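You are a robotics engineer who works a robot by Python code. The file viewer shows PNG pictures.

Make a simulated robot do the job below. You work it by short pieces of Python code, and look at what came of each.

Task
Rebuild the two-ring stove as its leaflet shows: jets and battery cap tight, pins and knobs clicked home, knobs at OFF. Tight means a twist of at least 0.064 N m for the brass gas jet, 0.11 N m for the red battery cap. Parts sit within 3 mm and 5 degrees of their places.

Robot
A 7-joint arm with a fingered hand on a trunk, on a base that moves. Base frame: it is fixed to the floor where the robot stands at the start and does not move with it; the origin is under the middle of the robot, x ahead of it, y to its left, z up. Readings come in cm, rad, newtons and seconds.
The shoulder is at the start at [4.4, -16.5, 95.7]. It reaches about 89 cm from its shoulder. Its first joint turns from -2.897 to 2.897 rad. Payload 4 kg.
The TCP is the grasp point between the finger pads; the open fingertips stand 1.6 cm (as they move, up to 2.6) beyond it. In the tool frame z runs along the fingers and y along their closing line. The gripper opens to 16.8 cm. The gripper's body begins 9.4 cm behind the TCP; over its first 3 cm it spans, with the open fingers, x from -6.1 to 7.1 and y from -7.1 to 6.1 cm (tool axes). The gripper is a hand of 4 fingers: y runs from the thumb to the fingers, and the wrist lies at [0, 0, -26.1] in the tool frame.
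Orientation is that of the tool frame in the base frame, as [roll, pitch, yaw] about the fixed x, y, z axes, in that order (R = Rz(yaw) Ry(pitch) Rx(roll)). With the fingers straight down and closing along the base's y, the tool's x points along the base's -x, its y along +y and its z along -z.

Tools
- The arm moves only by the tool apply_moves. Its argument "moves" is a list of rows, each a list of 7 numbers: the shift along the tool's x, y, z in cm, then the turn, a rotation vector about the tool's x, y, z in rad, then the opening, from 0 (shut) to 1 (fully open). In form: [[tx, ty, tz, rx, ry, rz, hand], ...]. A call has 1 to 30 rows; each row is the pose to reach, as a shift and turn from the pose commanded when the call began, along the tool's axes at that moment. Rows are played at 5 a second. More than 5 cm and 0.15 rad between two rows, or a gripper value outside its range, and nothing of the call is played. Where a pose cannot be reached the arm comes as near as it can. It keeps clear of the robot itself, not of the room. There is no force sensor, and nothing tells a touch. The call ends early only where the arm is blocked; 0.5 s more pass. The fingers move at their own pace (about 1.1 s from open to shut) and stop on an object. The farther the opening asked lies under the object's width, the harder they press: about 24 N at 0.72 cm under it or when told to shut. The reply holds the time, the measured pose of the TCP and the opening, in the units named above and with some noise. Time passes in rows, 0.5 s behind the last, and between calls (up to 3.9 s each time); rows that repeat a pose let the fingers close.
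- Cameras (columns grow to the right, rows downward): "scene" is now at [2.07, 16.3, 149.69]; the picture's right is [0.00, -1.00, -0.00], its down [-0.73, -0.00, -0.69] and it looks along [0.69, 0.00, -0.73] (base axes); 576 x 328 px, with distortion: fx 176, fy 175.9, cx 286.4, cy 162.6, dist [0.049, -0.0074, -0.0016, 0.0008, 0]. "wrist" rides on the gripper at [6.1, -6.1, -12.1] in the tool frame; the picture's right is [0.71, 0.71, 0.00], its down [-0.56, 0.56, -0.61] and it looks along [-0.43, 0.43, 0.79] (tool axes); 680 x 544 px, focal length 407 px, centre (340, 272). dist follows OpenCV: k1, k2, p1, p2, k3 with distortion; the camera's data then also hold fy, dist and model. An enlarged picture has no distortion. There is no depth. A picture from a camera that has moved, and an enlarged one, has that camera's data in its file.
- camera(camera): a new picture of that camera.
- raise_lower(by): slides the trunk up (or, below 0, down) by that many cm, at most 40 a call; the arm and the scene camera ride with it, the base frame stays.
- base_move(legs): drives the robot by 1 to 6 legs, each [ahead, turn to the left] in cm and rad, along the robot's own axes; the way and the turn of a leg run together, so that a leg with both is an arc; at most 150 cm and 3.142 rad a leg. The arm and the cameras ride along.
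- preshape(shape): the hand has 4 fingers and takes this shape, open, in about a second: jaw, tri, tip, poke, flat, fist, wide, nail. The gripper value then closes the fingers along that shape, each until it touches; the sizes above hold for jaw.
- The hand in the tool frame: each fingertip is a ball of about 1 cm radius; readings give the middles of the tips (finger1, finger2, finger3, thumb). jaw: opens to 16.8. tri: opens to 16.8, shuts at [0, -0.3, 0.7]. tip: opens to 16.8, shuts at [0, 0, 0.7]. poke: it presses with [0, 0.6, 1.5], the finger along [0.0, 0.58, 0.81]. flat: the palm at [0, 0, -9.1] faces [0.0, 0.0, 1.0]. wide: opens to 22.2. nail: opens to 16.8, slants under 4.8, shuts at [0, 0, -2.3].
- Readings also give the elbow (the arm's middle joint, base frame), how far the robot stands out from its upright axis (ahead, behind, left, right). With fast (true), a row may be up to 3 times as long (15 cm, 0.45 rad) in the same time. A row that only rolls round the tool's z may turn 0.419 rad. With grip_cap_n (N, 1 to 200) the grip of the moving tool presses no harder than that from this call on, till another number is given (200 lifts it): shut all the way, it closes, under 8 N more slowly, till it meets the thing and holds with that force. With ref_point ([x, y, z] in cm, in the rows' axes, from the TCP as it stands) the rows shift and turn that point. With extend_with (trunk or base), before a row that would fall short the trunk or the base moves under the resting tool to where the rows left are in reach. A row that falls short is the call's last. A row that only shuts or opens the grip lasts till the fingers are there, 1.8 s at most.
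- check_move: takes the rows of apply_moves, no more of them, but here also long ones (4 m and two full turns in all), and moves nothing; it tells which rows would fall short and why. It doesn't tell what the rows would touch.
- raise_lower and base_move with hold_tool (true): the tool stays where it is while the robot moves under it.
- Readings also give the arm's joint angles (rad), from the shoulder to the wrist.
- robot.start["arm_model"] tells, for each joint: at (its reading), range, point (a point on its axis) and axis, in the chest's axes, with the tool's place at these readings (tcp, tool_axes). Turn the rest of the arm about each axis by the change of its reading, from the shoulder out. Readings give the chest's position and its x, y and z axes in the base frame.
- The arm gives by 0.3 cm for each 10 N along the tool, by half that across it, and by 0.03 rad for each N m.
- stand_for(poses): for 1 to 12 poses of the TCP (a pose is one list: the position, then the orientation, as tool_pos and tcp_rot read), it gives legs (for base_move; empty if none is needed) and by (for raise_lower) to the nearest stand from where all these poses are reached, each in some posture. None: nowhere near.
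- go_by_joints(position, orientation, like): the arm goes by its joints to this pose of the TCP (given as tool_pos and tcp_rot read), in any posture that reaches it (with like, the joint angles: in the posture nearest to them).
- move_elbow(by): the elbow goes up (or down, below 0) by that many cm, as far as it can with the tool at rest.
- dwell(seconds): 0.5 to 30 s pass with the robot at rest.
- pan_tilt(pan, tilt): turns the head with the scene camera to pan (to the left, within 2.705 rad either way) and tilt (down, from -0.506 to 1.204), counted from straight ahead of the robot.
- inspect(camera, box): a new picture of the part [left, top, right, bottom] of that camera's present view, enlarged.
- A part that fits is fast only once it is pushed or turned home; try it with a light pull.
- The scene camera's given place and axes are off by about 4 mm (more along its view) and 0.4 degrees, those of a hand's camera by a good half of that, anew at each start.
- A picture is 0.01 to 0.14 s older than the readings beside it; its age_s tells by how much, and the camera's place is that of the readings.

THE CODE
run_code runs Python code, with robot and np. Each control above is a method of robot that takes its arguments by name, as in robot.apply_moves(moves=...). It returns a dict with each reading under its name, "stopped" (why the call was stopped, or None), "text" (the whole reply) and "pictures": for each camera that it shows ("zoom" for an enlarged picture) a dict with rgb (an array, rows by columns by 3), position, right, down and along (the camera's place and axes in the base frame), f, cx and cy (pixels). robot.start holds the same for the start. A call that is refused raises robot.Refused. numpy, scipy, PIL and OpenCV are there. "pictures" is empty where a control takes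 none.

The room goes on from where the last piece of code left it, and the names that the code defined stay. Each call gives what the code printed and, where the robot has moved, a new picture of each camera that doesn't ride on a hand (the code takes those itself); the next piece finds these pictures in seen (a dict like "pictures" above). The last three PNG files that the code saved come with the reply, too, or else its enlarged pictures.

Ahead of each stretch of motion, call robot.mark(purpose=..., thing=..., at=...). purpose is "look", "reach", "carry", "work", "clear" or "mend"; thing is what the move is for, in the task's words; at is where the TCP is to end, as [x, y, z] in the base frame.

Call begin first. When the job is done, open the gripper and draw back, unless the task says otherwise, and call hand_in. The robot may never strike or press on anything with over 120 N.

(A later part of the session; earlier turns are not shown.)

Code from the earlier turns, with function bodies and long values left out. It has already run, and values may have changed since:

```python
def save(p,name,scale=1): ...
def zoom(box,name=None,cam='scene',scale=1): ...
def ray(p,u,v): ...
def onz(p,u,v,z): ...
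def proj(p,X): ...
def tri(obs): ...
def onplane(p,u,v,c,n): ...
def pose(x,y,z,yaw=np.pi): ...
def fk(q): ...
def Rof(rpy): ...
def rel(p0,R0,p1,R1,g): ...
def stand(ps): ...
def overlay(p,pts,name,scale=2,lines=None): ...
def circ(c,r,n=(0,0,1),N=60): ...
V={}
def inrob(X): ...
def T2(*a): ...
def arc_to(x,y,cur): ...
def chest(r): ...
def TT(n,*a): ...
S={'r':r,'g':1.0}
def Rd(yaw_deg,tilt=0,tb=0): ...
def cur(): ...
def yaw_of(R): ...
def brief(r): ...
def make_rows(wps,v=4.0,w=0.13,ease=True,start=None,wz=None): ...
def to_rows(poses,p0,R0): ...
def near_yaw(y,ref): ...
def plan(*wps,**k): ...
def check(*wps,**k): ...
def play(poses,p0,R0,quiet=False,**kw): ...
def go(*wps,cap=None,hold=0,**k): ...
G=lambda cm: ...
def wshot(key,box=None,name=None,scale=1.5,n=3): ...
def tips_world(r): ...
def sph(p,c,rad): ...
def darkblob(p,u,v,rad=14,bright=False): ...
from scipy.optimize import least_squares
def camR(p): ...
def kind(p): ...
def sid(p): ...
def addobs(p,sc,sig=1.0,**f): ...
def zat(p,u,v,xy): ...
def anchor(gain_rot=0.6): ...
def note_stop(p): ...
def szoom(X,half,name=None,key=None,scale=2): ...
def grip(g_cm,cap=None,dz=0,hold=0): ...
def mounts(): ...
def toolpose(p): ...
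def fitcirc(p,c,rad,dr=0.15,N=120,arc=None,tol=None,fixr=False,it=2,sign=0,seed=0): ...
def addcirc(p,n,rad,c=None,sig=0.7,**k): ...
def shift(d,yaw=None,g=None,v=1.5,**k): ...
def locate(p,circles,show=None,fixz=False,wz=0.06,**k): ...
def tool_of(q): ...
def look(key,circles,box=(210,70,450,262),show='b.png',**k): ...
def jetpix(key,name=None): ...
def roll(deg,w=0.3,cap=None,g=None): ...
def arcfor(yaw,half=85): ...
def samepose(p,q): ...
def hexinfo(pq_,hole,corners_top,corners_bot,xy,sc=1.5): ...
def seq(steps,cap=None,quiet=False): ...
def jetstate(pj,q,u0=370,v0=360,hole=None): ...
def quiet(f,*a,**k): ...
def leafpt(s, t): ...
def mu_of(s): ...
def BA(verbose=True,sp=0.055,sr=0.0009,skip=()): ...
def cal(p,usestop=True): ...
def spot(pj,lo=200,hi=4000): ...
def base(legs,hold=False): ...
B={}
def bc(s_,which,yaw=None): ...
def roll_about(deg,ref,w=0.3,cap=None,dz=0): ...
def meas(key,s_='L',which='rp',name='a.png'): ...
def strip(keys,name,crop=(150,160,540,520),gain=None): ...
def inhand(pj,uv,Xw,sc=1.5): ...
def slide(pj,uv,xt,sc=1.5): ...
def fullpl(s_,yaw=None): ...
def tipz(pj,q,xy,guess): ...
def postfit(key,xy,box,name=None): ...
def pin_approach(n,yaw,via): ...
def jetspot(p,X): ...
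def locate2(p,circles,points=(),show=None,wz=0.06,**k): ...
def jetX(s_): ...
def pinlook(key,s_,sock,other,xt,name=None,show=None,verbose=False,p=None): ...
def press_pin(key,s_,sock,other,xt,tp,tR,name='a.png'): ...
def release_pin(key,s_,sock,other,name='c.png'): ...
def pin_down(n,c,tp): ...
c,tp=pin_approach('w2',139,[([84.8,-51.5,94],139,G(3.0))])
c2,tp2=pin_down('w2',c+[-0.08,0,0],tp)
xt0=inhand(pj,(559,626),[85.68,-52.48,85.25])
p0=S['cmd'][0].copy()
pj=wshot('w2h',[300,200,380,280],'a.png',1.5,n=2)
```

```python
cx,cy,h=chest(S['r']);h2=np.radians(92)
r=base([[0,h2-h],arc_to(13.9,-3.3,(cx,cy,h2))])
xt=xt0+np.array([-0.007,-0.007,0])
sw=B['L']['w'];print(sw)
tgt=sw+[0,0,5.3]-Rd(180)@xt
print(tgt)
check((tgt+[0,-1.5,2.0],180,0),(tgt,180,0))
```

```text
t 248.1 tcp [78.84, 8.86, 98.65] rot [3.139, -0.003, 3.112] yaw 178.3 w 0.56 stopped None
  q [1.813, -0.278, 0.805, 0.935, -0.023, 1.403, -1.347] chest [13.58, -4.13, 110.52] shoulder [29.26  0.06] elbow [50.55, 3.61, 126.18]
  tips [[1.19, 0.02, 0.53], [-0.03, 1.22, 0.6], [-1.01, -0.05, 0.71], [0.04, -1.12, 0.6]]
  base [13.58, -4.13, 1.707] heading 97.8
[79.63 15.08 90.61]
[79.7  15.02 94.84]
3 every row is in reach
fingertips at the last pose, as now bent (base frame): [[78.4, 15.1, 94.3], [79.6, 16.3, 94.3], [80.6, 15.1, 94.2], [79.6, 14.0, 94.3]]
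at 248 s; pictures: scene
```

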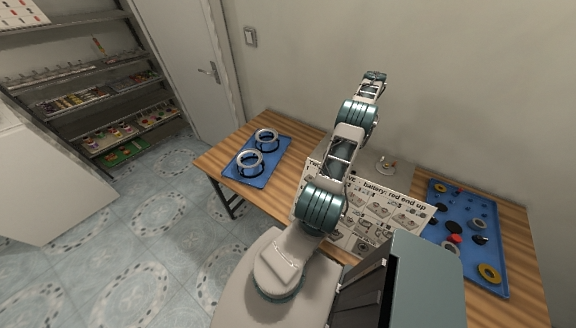

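```python
r=go(([79.4,12.8,98.2],180,0),(tgt+[-0.05,-0.2,1.6],180,0),(tgt+[-0.08,-0.05,0],180,0),v=2.0,cap=15)
q,tp,tR,pj=pinlook('w2_0','L','w','',xt,name='a.png',show='b.png',verbose=True)
```

```text
t 250.0 tcp [79.45, 14.87, 94.85] rot [-3.138, 0.001, -3.139] yaw 180.1 w 0.56 stopped None
  q [1.714, -0.271, 0.916, 0.871, 0.01, 1.351, -1.319] chest [13.57, -4.1, 110.52] shoulder [29.35  1.72] elbow [51.77, 7.57, 123.59]
  tips [[1.19, 0.02, 0.53], [-0.03, 1.22, 0.6], [-1.01, -0.05, 0.71], [0.04, -1.12, 0.6]]
   circ [77.13 12.15 89.11] d [-0.02  0.01] r 4.597/4.588 share 0.52
   point [77.13 12.15 91.75] d [-0.04  0.01]
   shift [0.033, -0.005, -0.04]
tool [79.53 14.94 94.8 ] actual-cmd [-0.09 -0.03 -0.05] tip-socket [-0.17 -0.08  5.25]
at 250 s; pictures: scene, b.png, a.png
```

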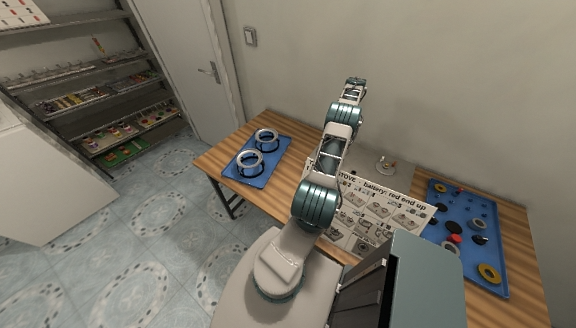

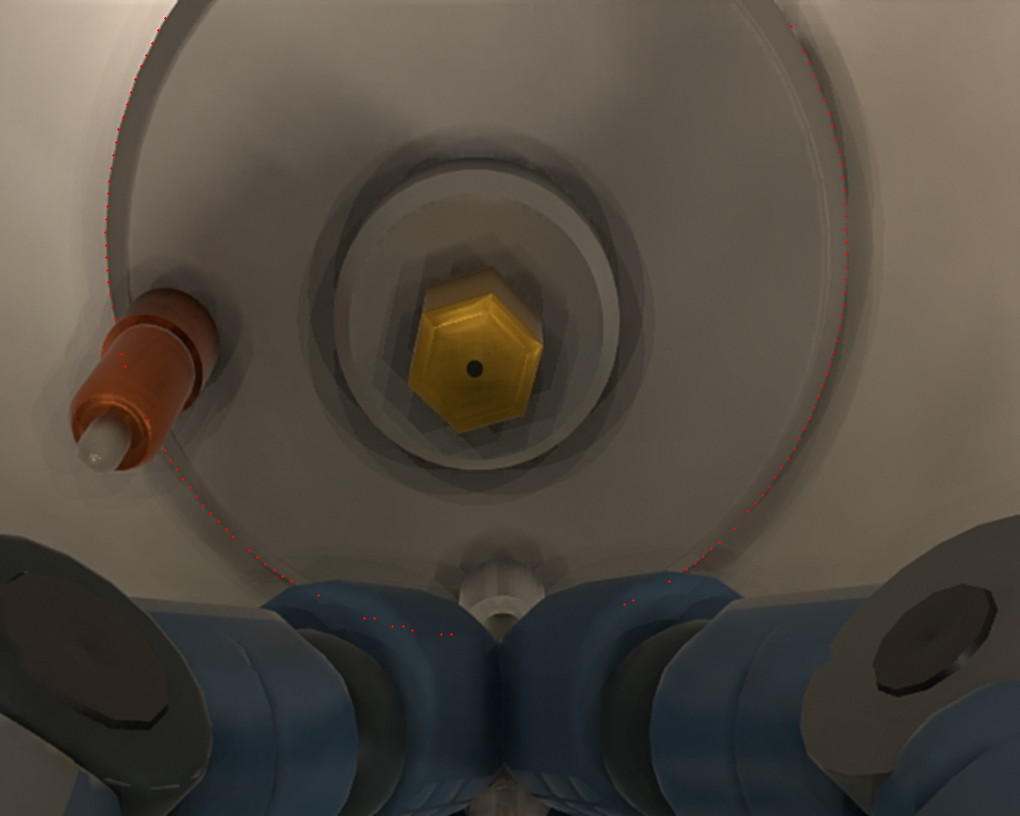

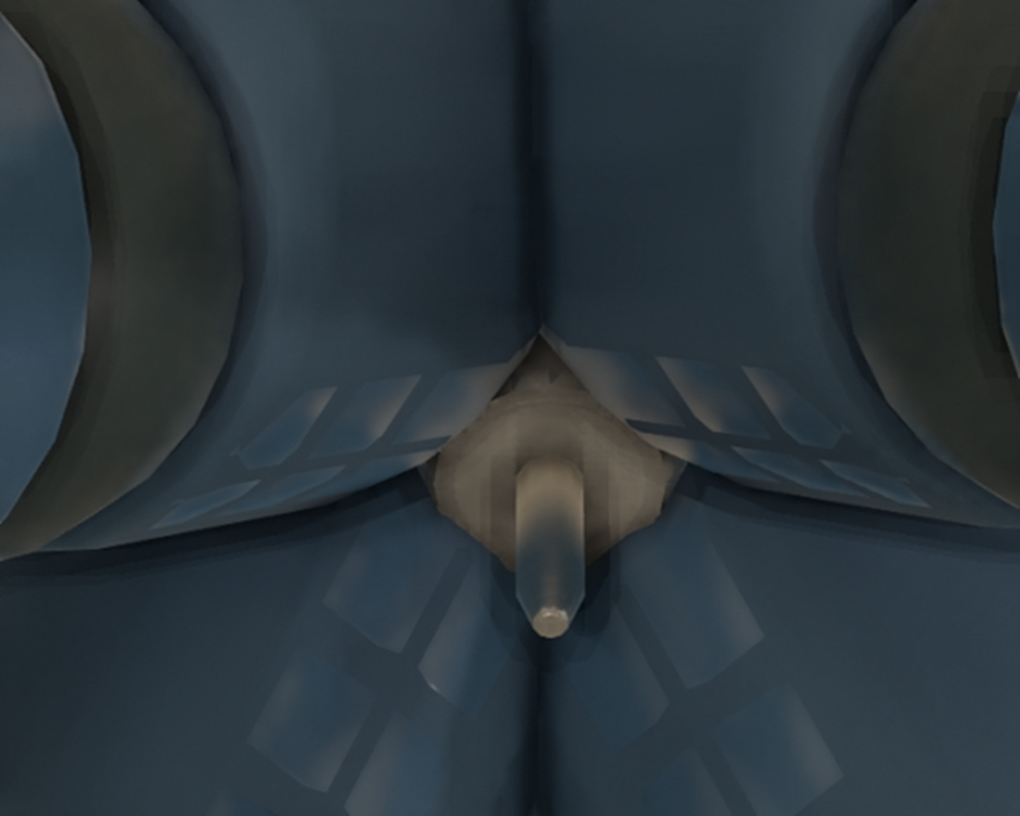

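```python
xt=xt+np.array([-0.012,-0.012,0])
ok=press_pin('w2_','L','w','',xt,tp,tR)
print(ok);brief(S['r'])
```

```text
tool [79.63 14.97 93.09] actual-cmd [-0.11 -0.07  0.25] tip-socket [-0.06 -0.05  3.54]
tool [79.74 15.04 92.43] actual-cmd [0.   0.   0.64] tip-socket [0.05 0.01 2.89]
tool [79.79 15.   92.53] actual-cmd [ 0.05 -0.04 -0.15] tip-socket [ 0.11 -0.02  2.99]
free offset -0.05
True
t 254.3 tcp [79.7, 15.07, 92.51] rot [-3.14, -0.003, -3.139] yaw 180.1 w 0.55 stopped None
  q [1.709, -0.26, 0.951, 0.888, 0.005, 1.304, -1.319] chest [13.65, -4.14, 110.53] shoulder [29.42  1.76] elbow [52.14, 7.75, 122.69]
  tips [[1.19, 0.02, 0.53], [-0.03, 1.22, 0.6], [-1.06, 0.06, 0.77], [0.04, -1.12, 0.6]]
at 254 s; pictures: scene, a.png
```

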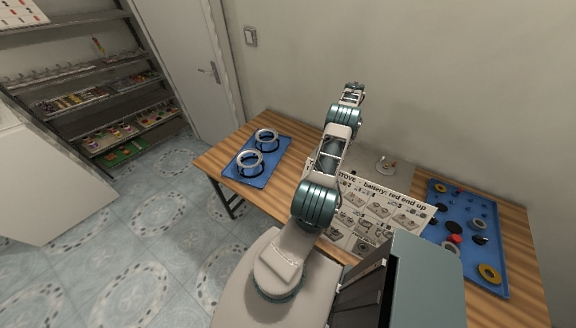

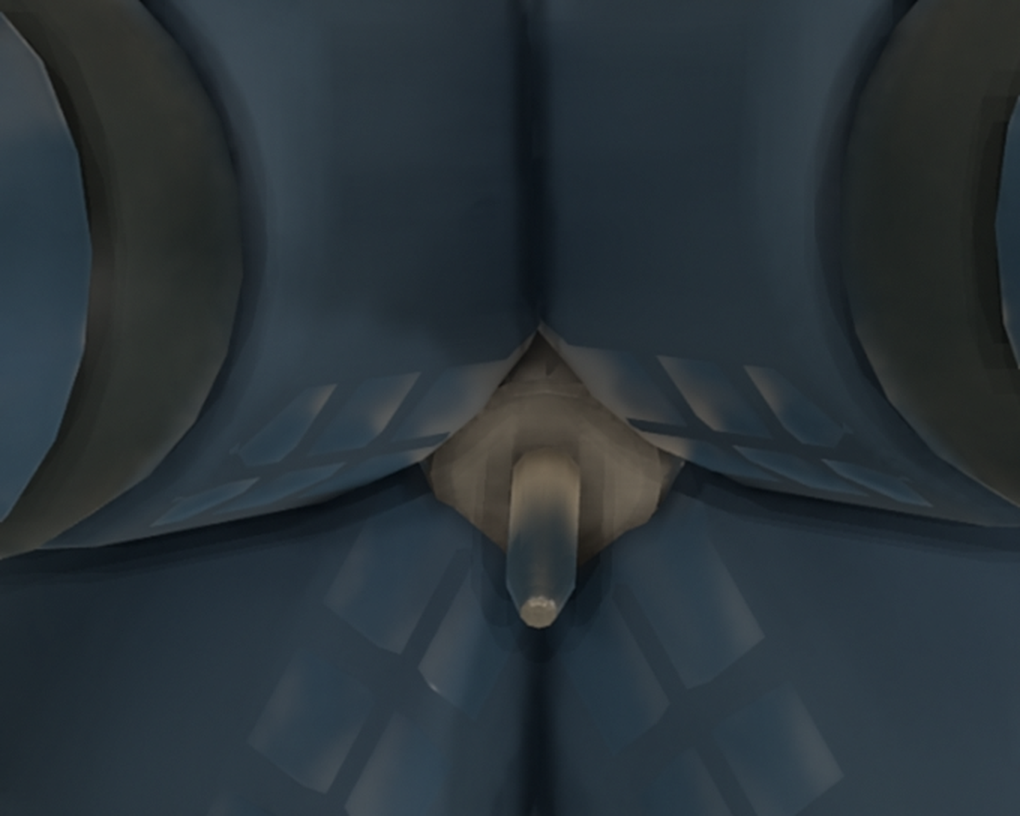

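```python
release_pin('w2r','L','w','')
brief(S['r'])
p=wshot('w2r_all',None,'b.png',1.5)
szoom([52,50,84],42,'a.png','lt_S',scale=2)
```

```text
t 257.0 tcp [79.76, 14.99, 96.06] rot [-3.139, 0.003, -3.14] yaw 180.1 w 1.91 stopped None
  q [1.684, -0.232, 0.918, 0.824, 0.012, 1.396, -1.33] chest [13.63, -4.16, 110.55] shoulder [29.4   2.16] elbow [51.66, 8.03, 123.64]
  tips [[1.85, -0.02, 0.73], [-0.01, 1.88, 0.67], [-1.88, 0.02, 0.68], [0.0, -1.87, 0.59]]
at 257 s; pictures: scene, c.png, b.png, a.png
```

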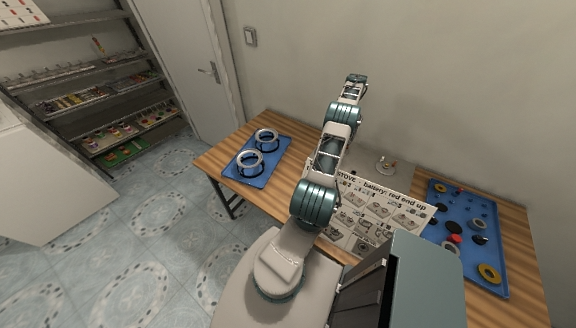

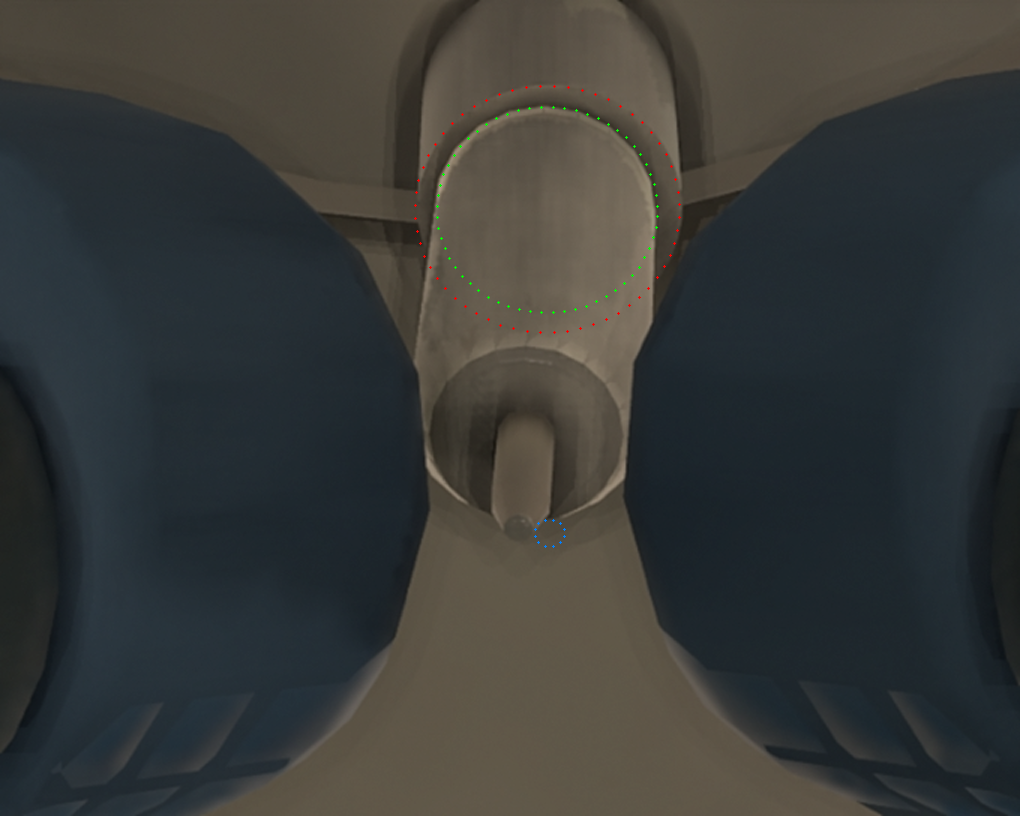

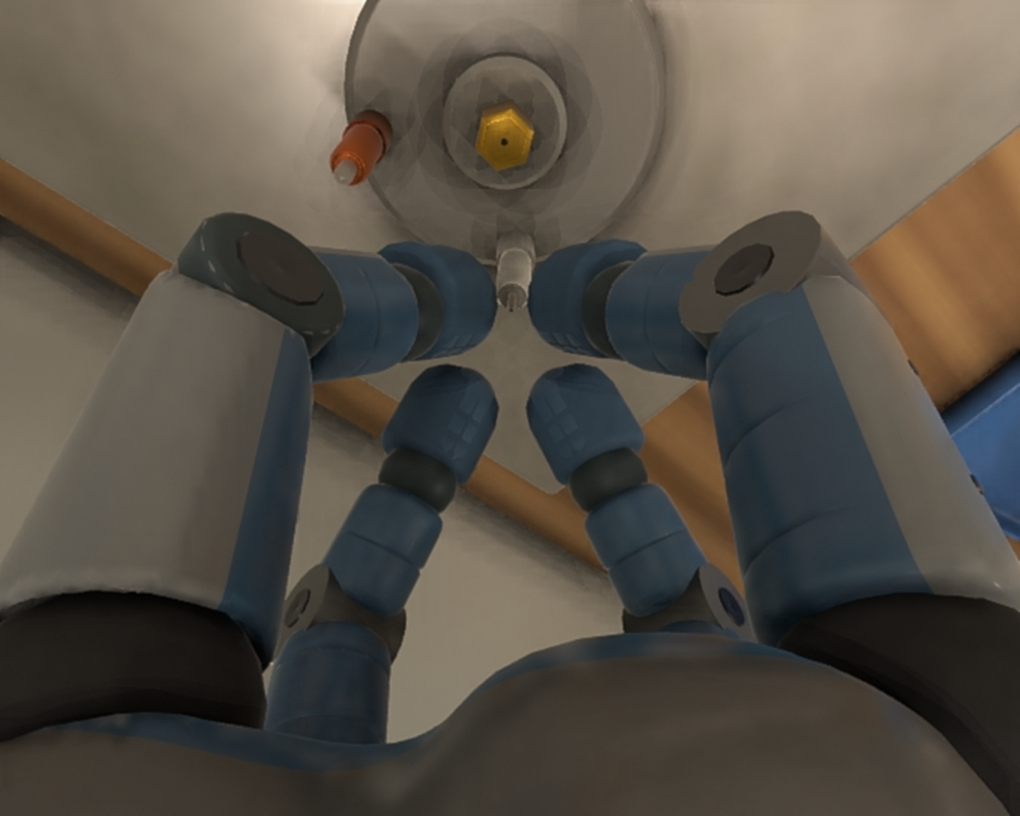

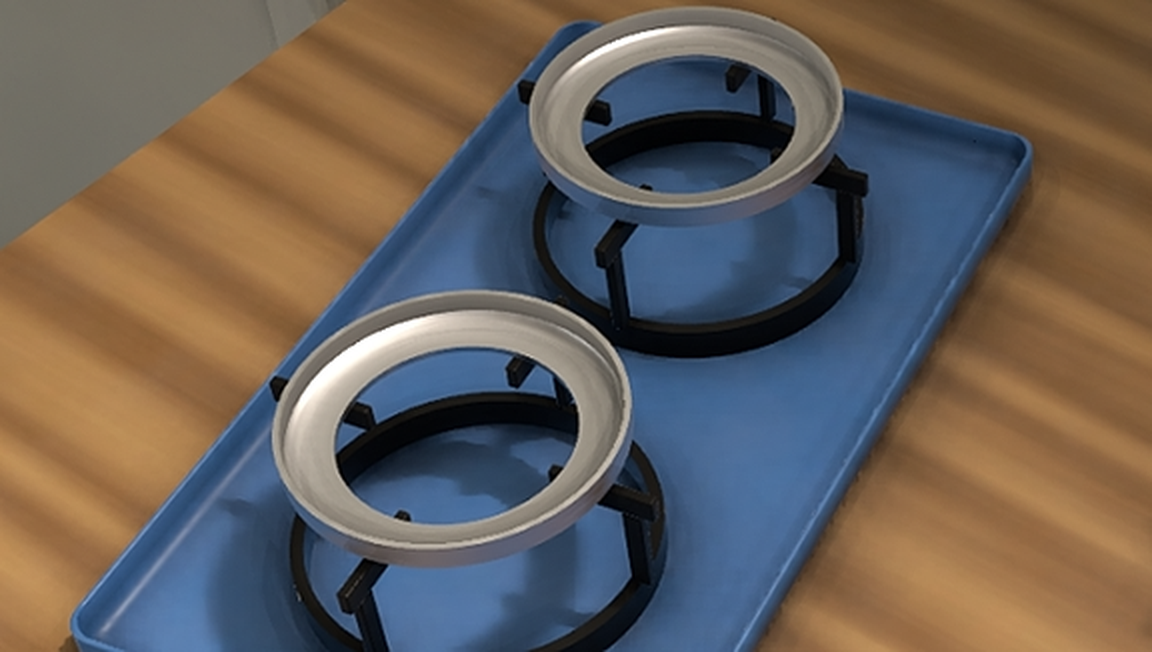

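```python
print([(k,np.round(v['position'],1).tolist(),v['rgb'].shape,round(v['f'])) for k,v in V.items()])
p1=szoom([42,46,86],24,'a.png','d1_S',scale=2)
p2=szoom([62,52,86],22,'b.png','d2_S',scale=2)
save(V['B_lt1'],'c.png',2)
```

```text
[('A_stove', [2.1, 16.3, 149.7], (326, 576, 3), 1064), ('A_far', [2.1, 16.3, 149.7], (326, 576, 3), 1606), ('A_near', [2.1, 16.3, 149.7], (326, 576, 3), 1460), ('B_stove', [2.1, 16.3, 156.6], (326, 576, 3), 1152), ('B_tray', [2.1, 16.3, 156.6], (326, 576, 3), 878), ('B_lt1', [2.1, 16.3, 156.6], (326, 576, 3), 1336), ('B_lt2', [2.1, 16.3, 156.6], (326, 576, 3), 1339), ('B_leaf', [2.1, 16.3, 156.6], (326, 576, 3), 642), ('C_stove', [3.9, 1.4, 154.9], (326, 576, 3), 1019), ('C_tray', [3.9, 1.4, 154.9], (326, 576, 3), 776), ('C_far', [3.9, 1.4, 154.9], (326, 576, 3), 1921), ('D_far', [7.2, -46.3, 154.9], (326, 576, 3), 1942), ('D_mid', [7.2, -46.3, 154.9], (326, 576, 3), 1806), ('D_near', [7.2, -46.3, 154.9], (326, 576, 3), 1692), ('D_leaf', [7.2, -46.3, 154.9], (326, 576, 3), 502), ('D_stove', [7.2, -46.3, 154.9], (326, 576, 3), 1282), ('j1d', [12.0, -30.8, 156.6], (326, 576, 3), 2507), ('j1f', [11.9, -30.8, 156.6], (326, 576, 3), 2841), ('rb_b', [12.0, -30.8, 156.0], (326, 576, 3), 2337), ('rb_i', [11.9, -30.8, 156.4], (326, 576, 3), 2841), ('rb_t', [12.0, -30.8, 156.6], (326, 576, 3), 2841), ('pinsR', [7.2, -41.1, 156.3], (326, 576, 3), 2841), ('lt_S', [4.6, -7.5, 156.2], (326, 576, 3), 1199)]
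at 257 s; pictures: a.png, b.png, c.png
```

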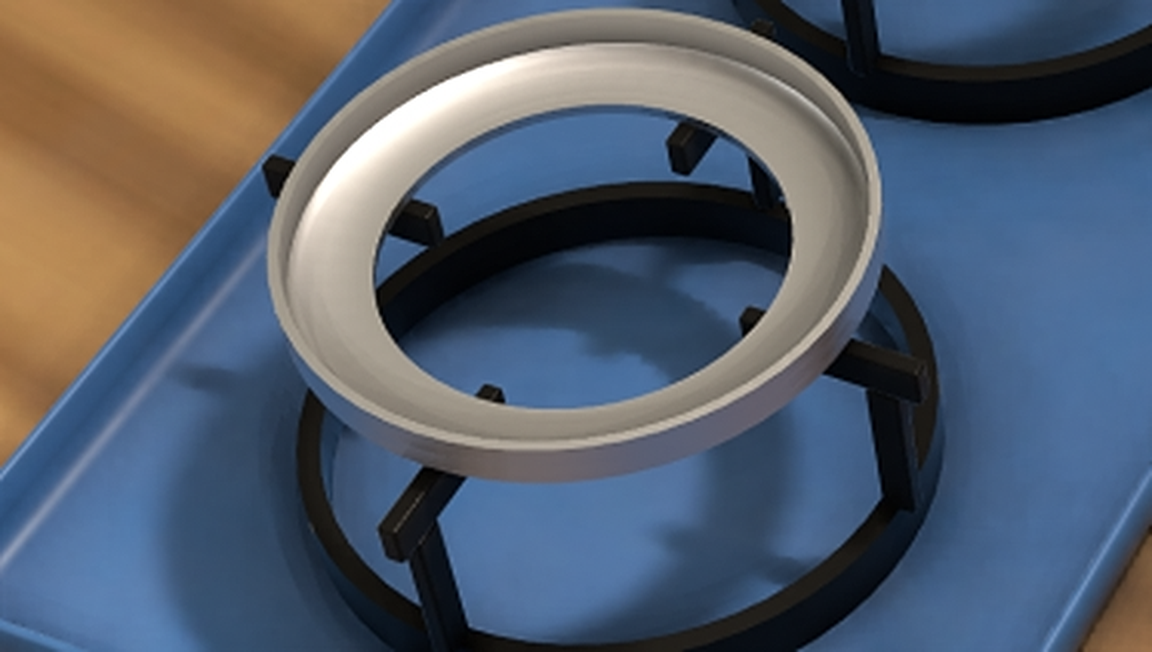

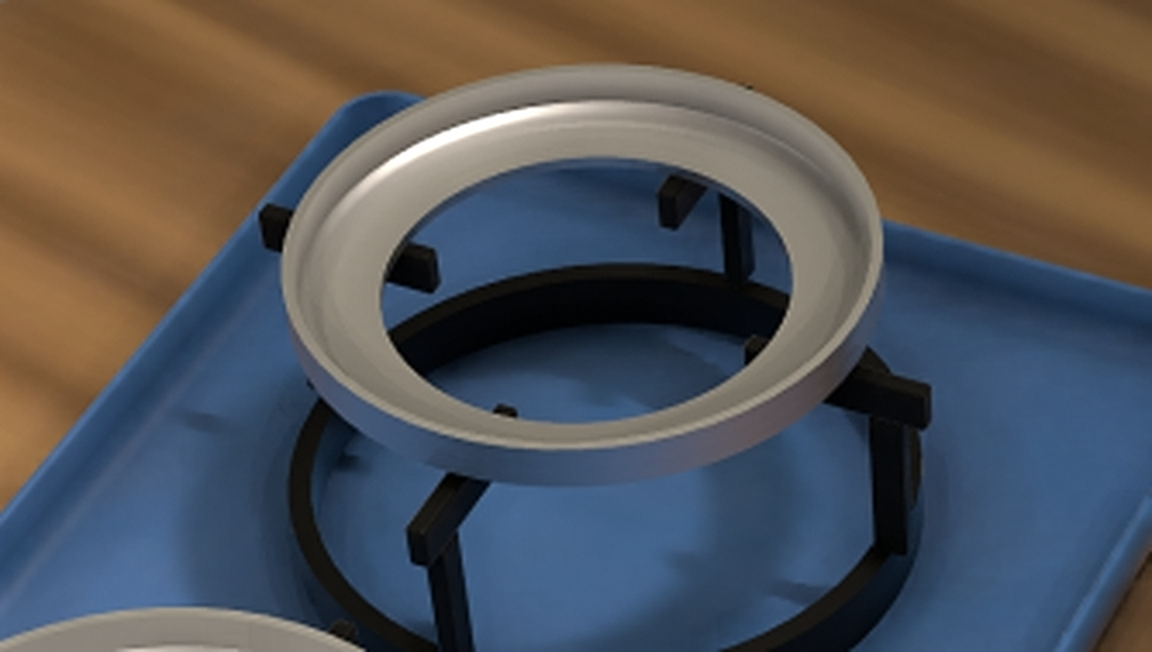

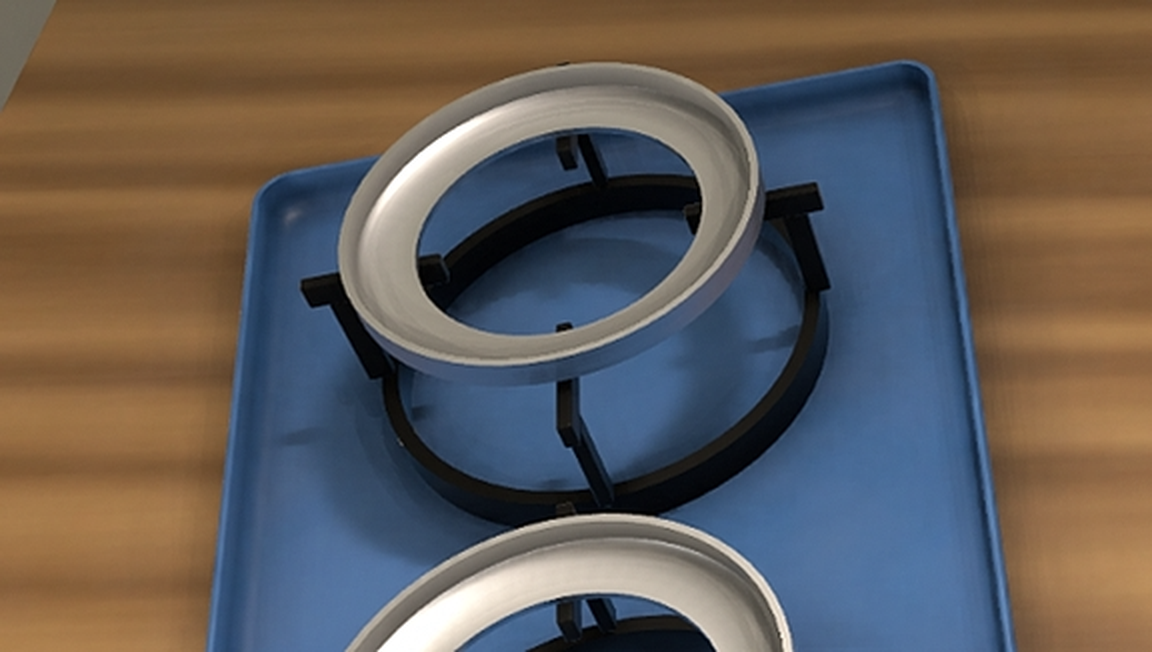

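```python
save(V['B_lt2'],'c.png',2)
def ptsfit(obs,z0=88,fixz=None):
    "obs: list of (picture,[(u,v)...],scale): level circle"
    R_=[[ray(cal(p),(u+.5)/s-.5,(v+.5)/s-.5) for u,v in uv] for p,uv,s in obs]
    R_=[x for l in R_ for x in l]
    X0=np.array([o+d*(z0-o[2])/d[2] for o,d in R_])
    def res(x):
        z=x[2] if fixz is None else fixz
        X=np.array([o+d*(z-o[2])/d[2] for o,d in R_]);return np.linalg.norm(X[:,:2]-x[:2],axis=1)-x[3]
    s=least_squares(res,np.r_[X0[:,:2].mean(0),z0,6]);x=s.x
    if fixz is not None: x[2]=fixz
    print(x.round(2),'rms %.3f'%np.sqrt(np.mean(s.fun**2)));return x
far=ptsfit([(V['d2_S'],[(282,268),(610,65),(883,235),(530,448),(400,112),(800,120)],2),(V['B_lt1'],[(339,255),(605,62),(761,178),(490,366),(440,118)],2)])
farin=ptsfit([(V['d2_S'],[(382,290),(600,157),(792,275),(570,423)],2),(V['B_lt1'],[(416,258),(590,127),(702,205),(520,336)],2)])
farsup=ptsfit([(V['d2_S'],[(290,485),(630,263),(400,338),(340,595)],2),(V['B_lt1'],[(382,395),(640,174),(500,213),(828,305)],2)],z0=82)
```

```text
[62.01 51.95 89.18  6.75] rms 0.091
[62.47 52.36 87.62  4.71] rms 0.023
[63.2  52.66 81.25  7.72] rms 0.114
at 257 s; pictures: c.png
```

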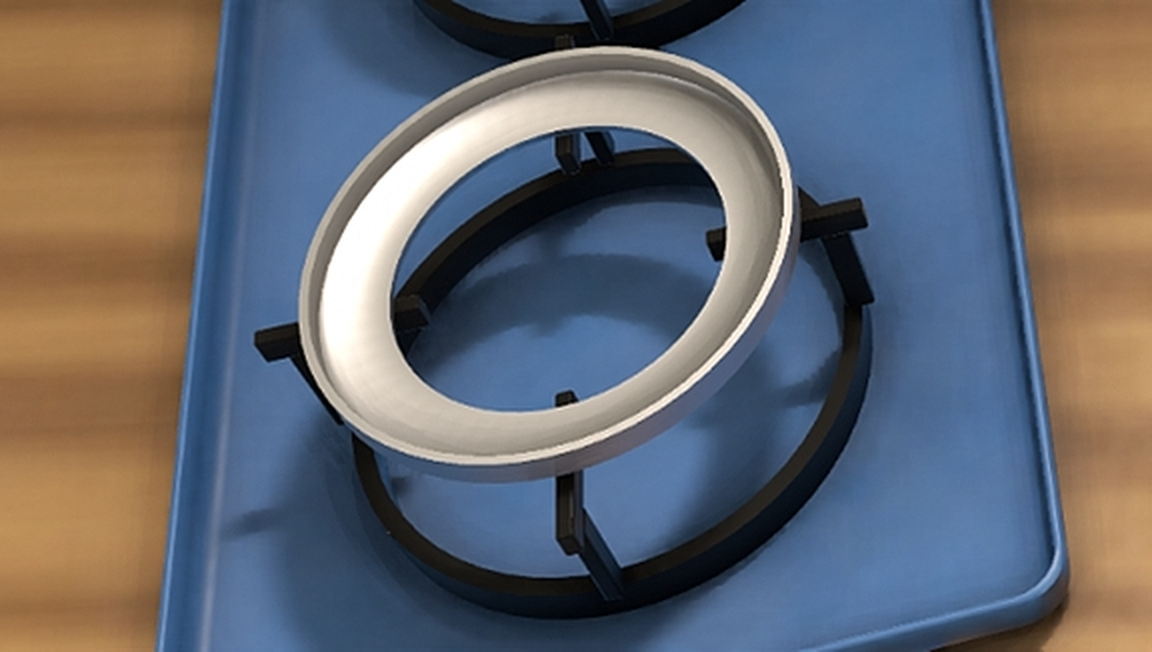

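```python
nearin=ptsfit([(V['d1_S'],[(374,280),(610,104),(794,235),(550,409)],2),(V['B_lt2'],[(391,310),(600,125),(729,225),(525,412)],2)])
def multifit(views,c,rad,dr=0.25,arc=None,it=2,fixz=None,**k):
    c=np.array(c,float)
    for i in range(it):
        R_=[];fits=[]
        for p in views:
            q=cal(p);cc,rr,sh,pts=fitcirc(q,c,rad,dr=dr,arc=arc,**k);fits.append(pts)
            R_+=[(q['position'],x-q['position']) for x in pts]
        O=np.array([o for o,d in R_]);D=np.array([d for o,d in R_])
        def res(x):
            z=x[2] if fixz is None else fixz
            X=O+D*((z-O[:,2])/D[:,2])[:,None];return np.linalg.norm(X[:,:2]-x[:2],axis=1)-x[3]
        s=least_squares(res,np.r_[c,rad],loss='soft_l1',f_scale=0.03);c=s.x[:3].copy();rad=s.x[3]
        if fixz is not None:c[2]=fixz
    print(c.round(2),'r %.3f rms %.3f n %s'%(rad,np.sqrt(np.mean(s.fun**2)),[len(f) for f in fits]));return c,rad
c2i,r2i=multifit([V['d2_S'],V['B_lt1']],farin[:3],4.71)
c1i,r1i=multifit([V['d1_S'],V['B_lt2']],nearin[:3],4.71)
overlay(cal(V['d1_S']),[circ(c1i,4.7,N=90),circ(c1i+[0,0,1.0],6.9,N=90),circ(c1i+[0,0,-0.3],6.9,N=90)],'a.png',2)
overlay(cal(V['B_lt2']),[circ(c1i,4.7,N=90),circ(c1i+[0,0,1.0],6.9,N=90),circ(c1i+[0,0,-0.3],6.9,N=90)],'b.png',2)
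```

```text
[43.1  46.84 87.69  4.71] rms 0.022
[62.47 52.37 87.63] r 4.712 rms 0.015 n [122, 120]
[43.12 46.92 87.64] r 4.706 rms 0.016 n [120, 120]
at 257 s; pictures: a.png, b.png
```

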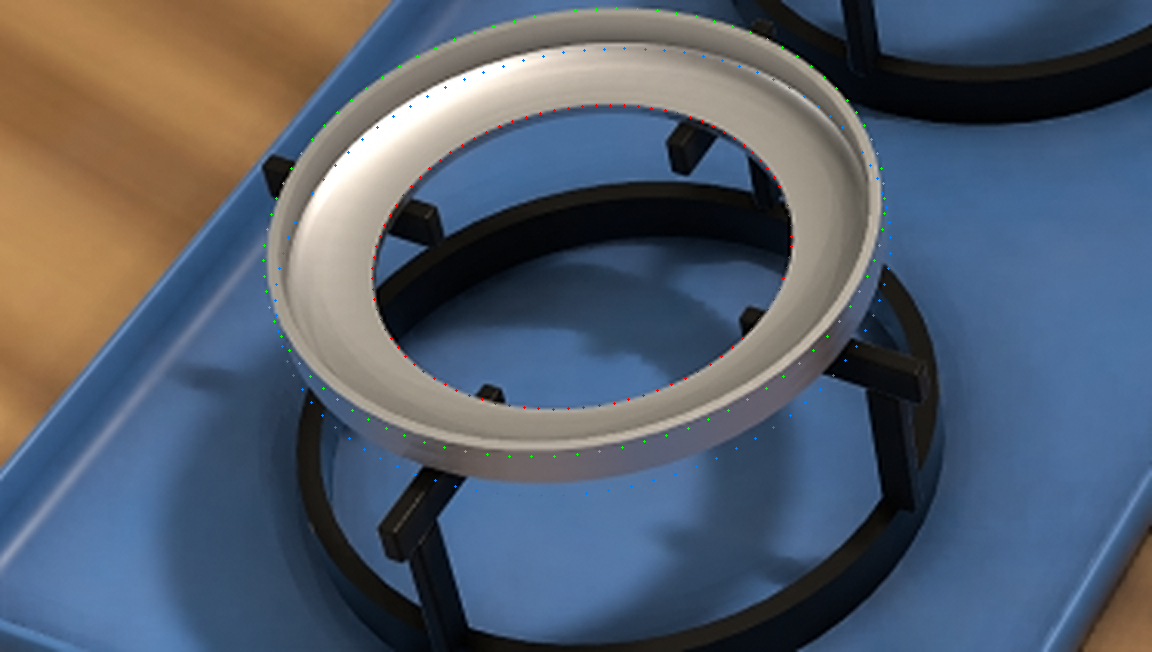

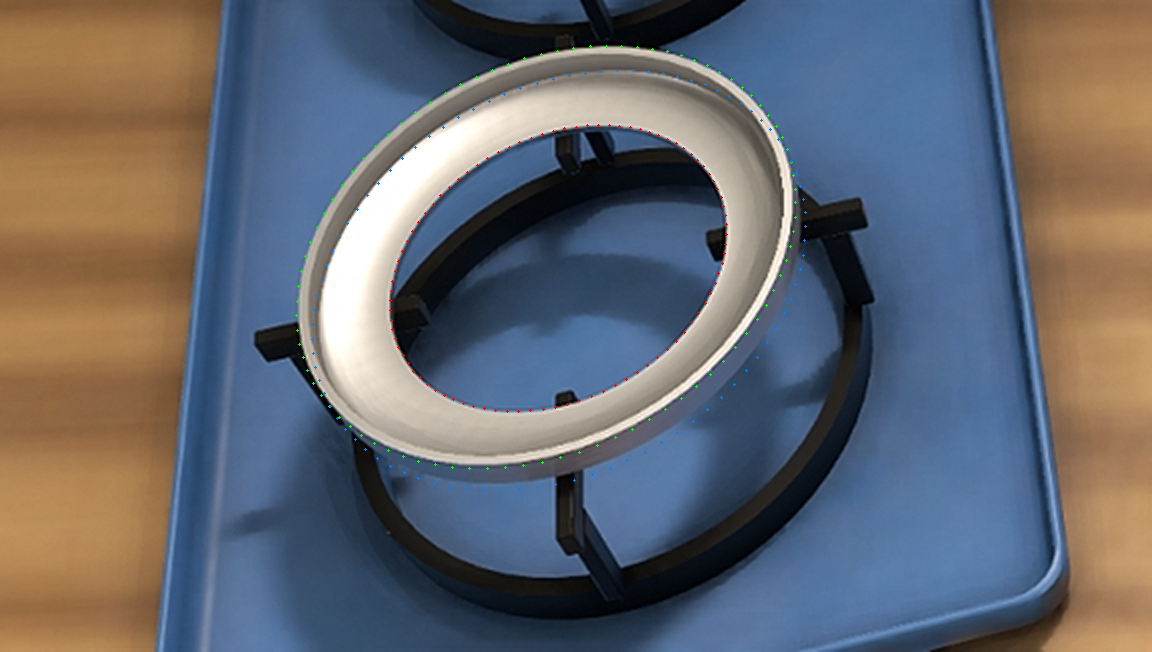

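```python
def T2(*obs):
    R_=[ray(cal(p),(u+.5)/s-.5,(v+.5)/s-.5) for p,(u,v),s in obs]
    A=sum(np.eye(3)-np.outer(d,d)/(d@d) for o,d in R_);b=sum((np.eye(3)-np.outer(d,d)/(d@d))@o for o,d in R_);X=np.linalg.solve(A,b)
    return X,max(np.linalg.norm(np.cross(X-o,d))/np.linalg.norm(d) for o,d in R_)
for nm,c_,pa,pb,L in [('near',c1i,V['d1_S'],V['B_lt2'],[((922,366),(862,203)),((267,161),(256,336)),((390,527),(568,524)),((764,24),(565,37))]),
                   ('far',c2i,V['d2_S'],V['B_lt1'],[((926,385),(818,186)),((263,207),(302,284)),((418,528),(566,420))])]:
    for a,b in L:
        X,e=T2((pa,a,2),(pb,b,2));d=X-c_;print(nm,X.round(2),'err %.2f r %.2f bearing %.1f'%(e,np.hypot(*d[:2]),np.degrees(np.arctan2(d[1],d[0]))))
ct,rt=multifit([V['d1_S'],V['B_lt2']],c1i+[0,0,1.15],6.8,dr=0.12)
ct2,rt2=multifit([V['d2_S'],V['B_lt1']],c2i+[0,0,1.15],6.8,dr=0.12)
overlay(cal(V['d1_S']),[circ(c1i+[0,0,1.12],6.8,N=90),circ(c1i+[0,0,-0.08],6.8,N=90),circ([*c1i[:2],82.15],7.6,N=90),circ([*c1i[:2],80.95],7.6,N=90)],'a.png',2)
overlay(cal(V['B_lt2']),[circ(c1i+[0,0,1.12],6.8,N=90),circ(c1i+[0,0,-0.08],6.8,N=90),circ([*c1i[:2],82.15],7.6,N=90),circ([*c1i[:2],80.95],7.6,N=90)],'b.png',2)
save(V['B_leaf'],'c.png',2.5)
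```

```text
near [45.37 38.64 87.41] err 0.05 r 8.58 bearing -74.8
near [40.84 55.05 87.29] err 0.01 r 8.45 bearing 105.7
near [35.1 44.5 87.5] err 0.09 r 8.38 bearing -163.2
near [51.16 49.06 87.42] err 0.02 r 8.32 bearing 14.9
far [64.48 43.98 87.68] err 0.06 r 8.63 bearing -76.5
far [60.09 60.43 87.4 ] err 0.03 r 8.40 bearing 106.4
far [54.37 49.95 87.45] err 0.05 r 8.46 bearing -163.4
[43.12 46.92 88.74] r 6.821 rms 0.016 n [122, 120]
[62.47 52.37 88.73] r 6.827 rms 0.019 n [122, 122]
at 257 s; pictures: a.png, b.png, c.png
```

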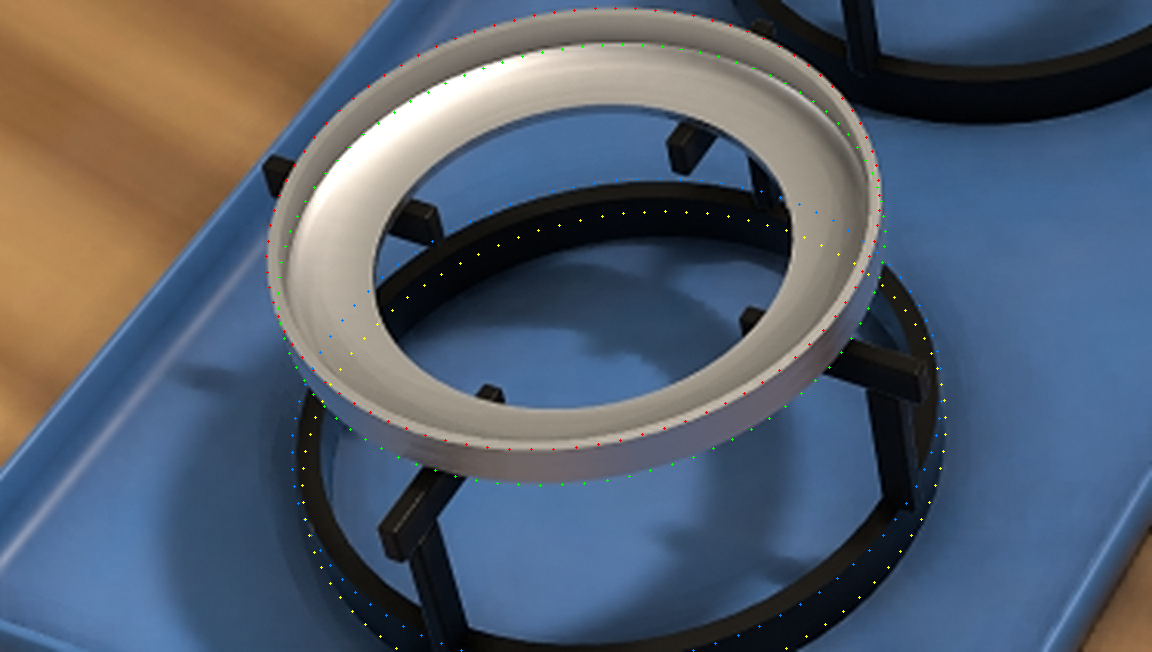

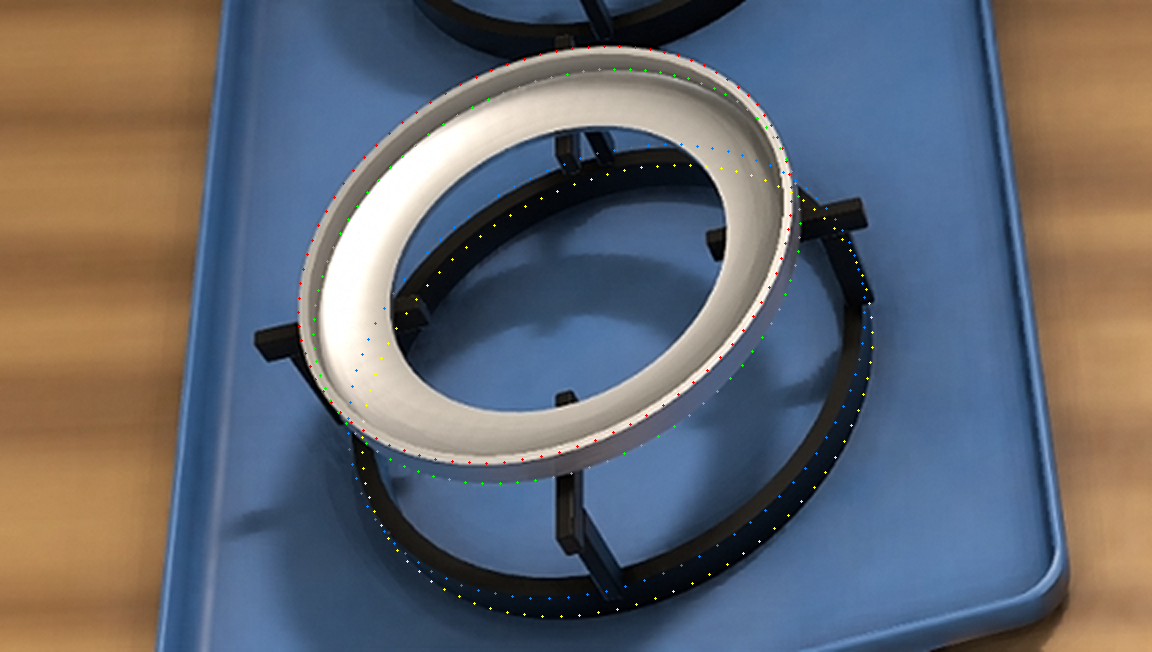

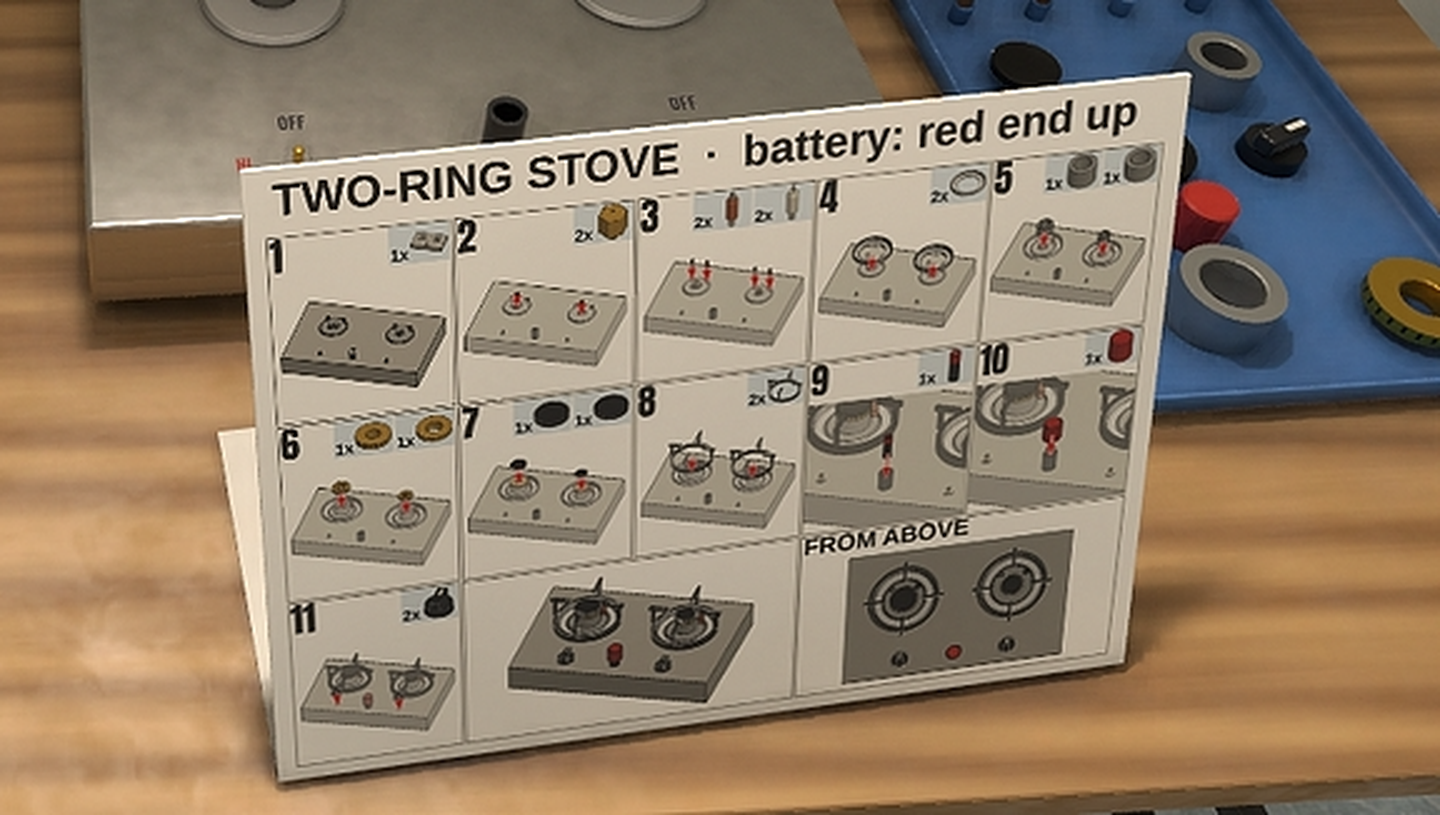

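```python
D={'far':np.array([62.47,52.37,88.73]),'near':np.array([43.12,46.92,88.74])}
check(([78.5,18,99],178,G(3)),([72,36,99],162,G(13)),([62.47,52.37,95],150.5,G(16)),([62.47,52.37,89],150.5,G(16)))
check(([78.5,18,99],178,G(3)),([72,36,99],162,G(13)),([62.47,52.37,98],150.5,G(16)),([63.5,53.4,98],150.5,G(16)))
```

```text
14 every row is in reach
fingertips at the last pose, as now bent (base frame): [[60.8, 53.4, 88.4], [63.4, 54.1, 88.4], [64.1, 51.5, 88.4], [61.5, 50.8, 88.5]]
12 would fall short: row 11, 12 (row 11: the arm can't take that pose from this posture; short by 1.0 cm and 0.0 rad; no clear posture reaches the last pose from here; it does with the base 10.0 cm ahead and 0.0 to the left; it does with the tool turned by [0.227, -0.122, 0.0] rad about the base axes; with extend_with the robot looks for a place from which the rows are in reach)
fingertips at the last pose, as now bent (base frame): [[61.8, 54.4, 97.4], [64.4, 55.1, 97.4], [65.1, 52.5, 97.4], [62.5, 51.8, 97.5]]
at 257 s; pictures: scene
```

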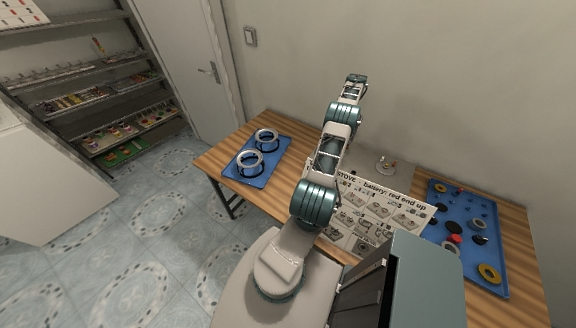

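```python
robot.mark(purpose='reach',thing='drip ring',at=[62.47,52.37,89.0])
r=go(([78.3,18,99],177,G(3.5)),([71,36,98.5],162,G(14)),([63.2,50.6,95],151,G(16.2)),([62.35,52.25,92.8],150.5,G(16.2)))
p=wshot('d2a',None,n=2);note_stop(p);q=cal(p)
c,rr,sh,pts=fitcirc(q,[62.47,52.37,87.63],4.71,dr=0.3,fixr=True)
ct,rt,sh2,pts2=fitcirc(q,[62.47,52.37,88.73],6.82,dr=0.25,fixr=True)
tp,tR=tool_of(q);print(c,rr,sh,ct,rt,sh2,'tool',tp)
overlay(q,[pts,pts2],'a.png',1.5)
```

```text
t 259.9 tcp [62.31, 52.41, 92.8] rot [-3.138, 0.0, 2.628] yaw 150.6 w 16.07 stopped None
  q [1.047, -0.182, 1.152, 0.506, 0.01, 1.484, -0.227] chest [13.63, -4.16, 110.53] shoulder [25.93 11.95] elbow [42.86, 30.78, 117.35]
  tips [[9.11, 0.02, 0.68], [-0.04, 9.08, 0.74], [-9.1, -0.04, 0.73], [0.08, -8.97, 0.63]]
[62.31 52.27 87.63] 4.7674679790504015 1.0083333333333333 [62.32 52.27 88.73] 6.939872773443292 0.9666666666666667 tool [62.24 52.41 92.84]
at 260 s; pictures: scene, a.png
```

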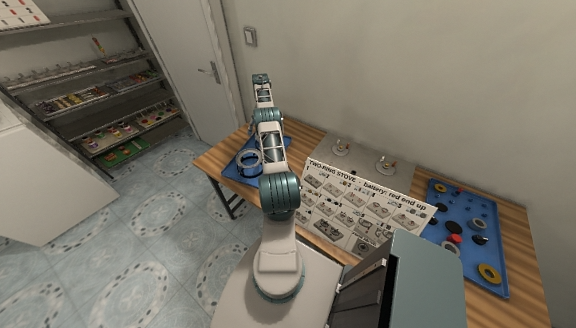

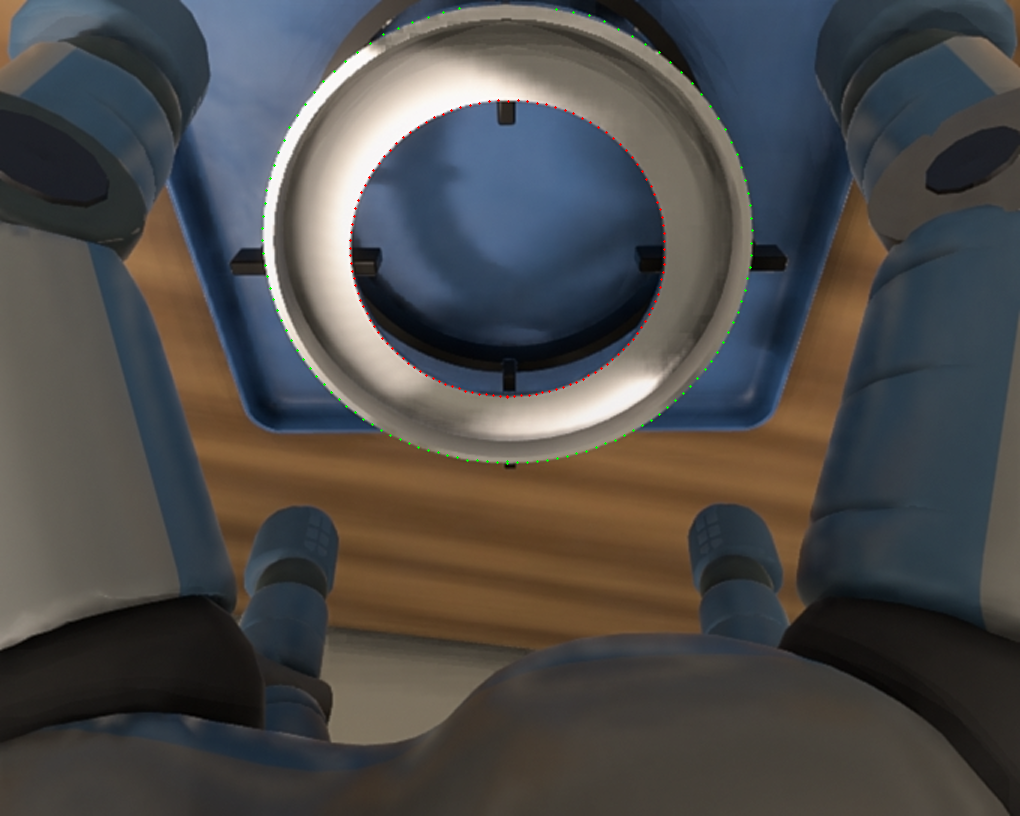

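```python
def fit3(q,pts,rad,c0):
    "level circle of known radius through the rays of pts: free centre and height"
    o=q['position'];Dv=pts-o
    def res(x):
        X=o+Dv*((x[2]-o[2])/Dv[:,2:]);return np.linalg.norm(X[:,:2]-x[:2],axis=1)-rad
    s=least_squares(res,np.array(c0,float),loss='soft_l1',f_scale=0.02);return s.x,np.sqrt(np.mean(s.fun**2))
def dripfit(q,ctop,name=None,dr=0.3,extra=()):
    ctop=np.array(ctop,float)
    c,rr,sh,pts=fitcirc(q,ctop-[0,0,1.15],4.71,dr=dr,fixr=True);a,e1=fit3(q,pts,4.71,c)
    ct,rt,sh2,pts2=fitcirc(q,a+[0,0,1.15],6.82,dr=0.15,fixr=True);b,e2=fit3(q,pts2,6.82,ct)
    tp,tR=tool_of(q);print('hole',a.round(2),'(%.2f %.3f)'%(sh,e1),'top',b.round(2),'(%.2f %.3f)'%(sh2,e2),'top-tool',(b-tp).round(2))
    if name: overlay(q,[pts,pts2]+list(extra),name,1.5)
    return a,b,tp,tR
a,b,tp,tR=dripfit(q,[62.2,52.25,89.0])
cen=(a+b)/2;d=np.r_[cen[:2],b[2]+0.25]-tp;print(d)
p0=S['cmd'][0].copy()
r=go((p0+[d[0],d[1],-1.8],150.5,G(16.2)),(p0+d,150.5,G(15.6)),v=1.6)
p=wshot('d2b',None,n=2);note_stop(p);q=cal(p)
a,b,tp,tR=dripfit(q,b,'a.png')
```

```text
hole [62.21 52.24 87.85] (1.01 0.011) top [62.18 52.23 89.03] (0.97 0.012) top-tool [-0.06 -0.18 -3.81]
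[-0.05 -0.17 -3.56]
t 261.1 tcp [62.25, 52.26, 89.45] rot [-3.14, 0.0, 2.63] yaw 150.7 w 15.44 stopped None
  q [1.079, -0.22, 1.166, 0.6, 0.003, 1.375, -0.215] chest [13.62, -4.15, 110.53] shoulder [26.23 11.54] elbow [43.11, 30.89, 117.59]
  tips [[8.46, -0.07, 0.78], [0.02, 8.5, 0.85], [-8.41, 0.0, 0.79], [0.02, -8.63, 0.72]]
hole [62.13 52.18 87.91] (1.00 0.008) top [62.11 52.17 89.05] (1.00 0.010) top-tool [-0.12 -0.1  -0.38]
at 261 s; pictures: scene, a.png
```

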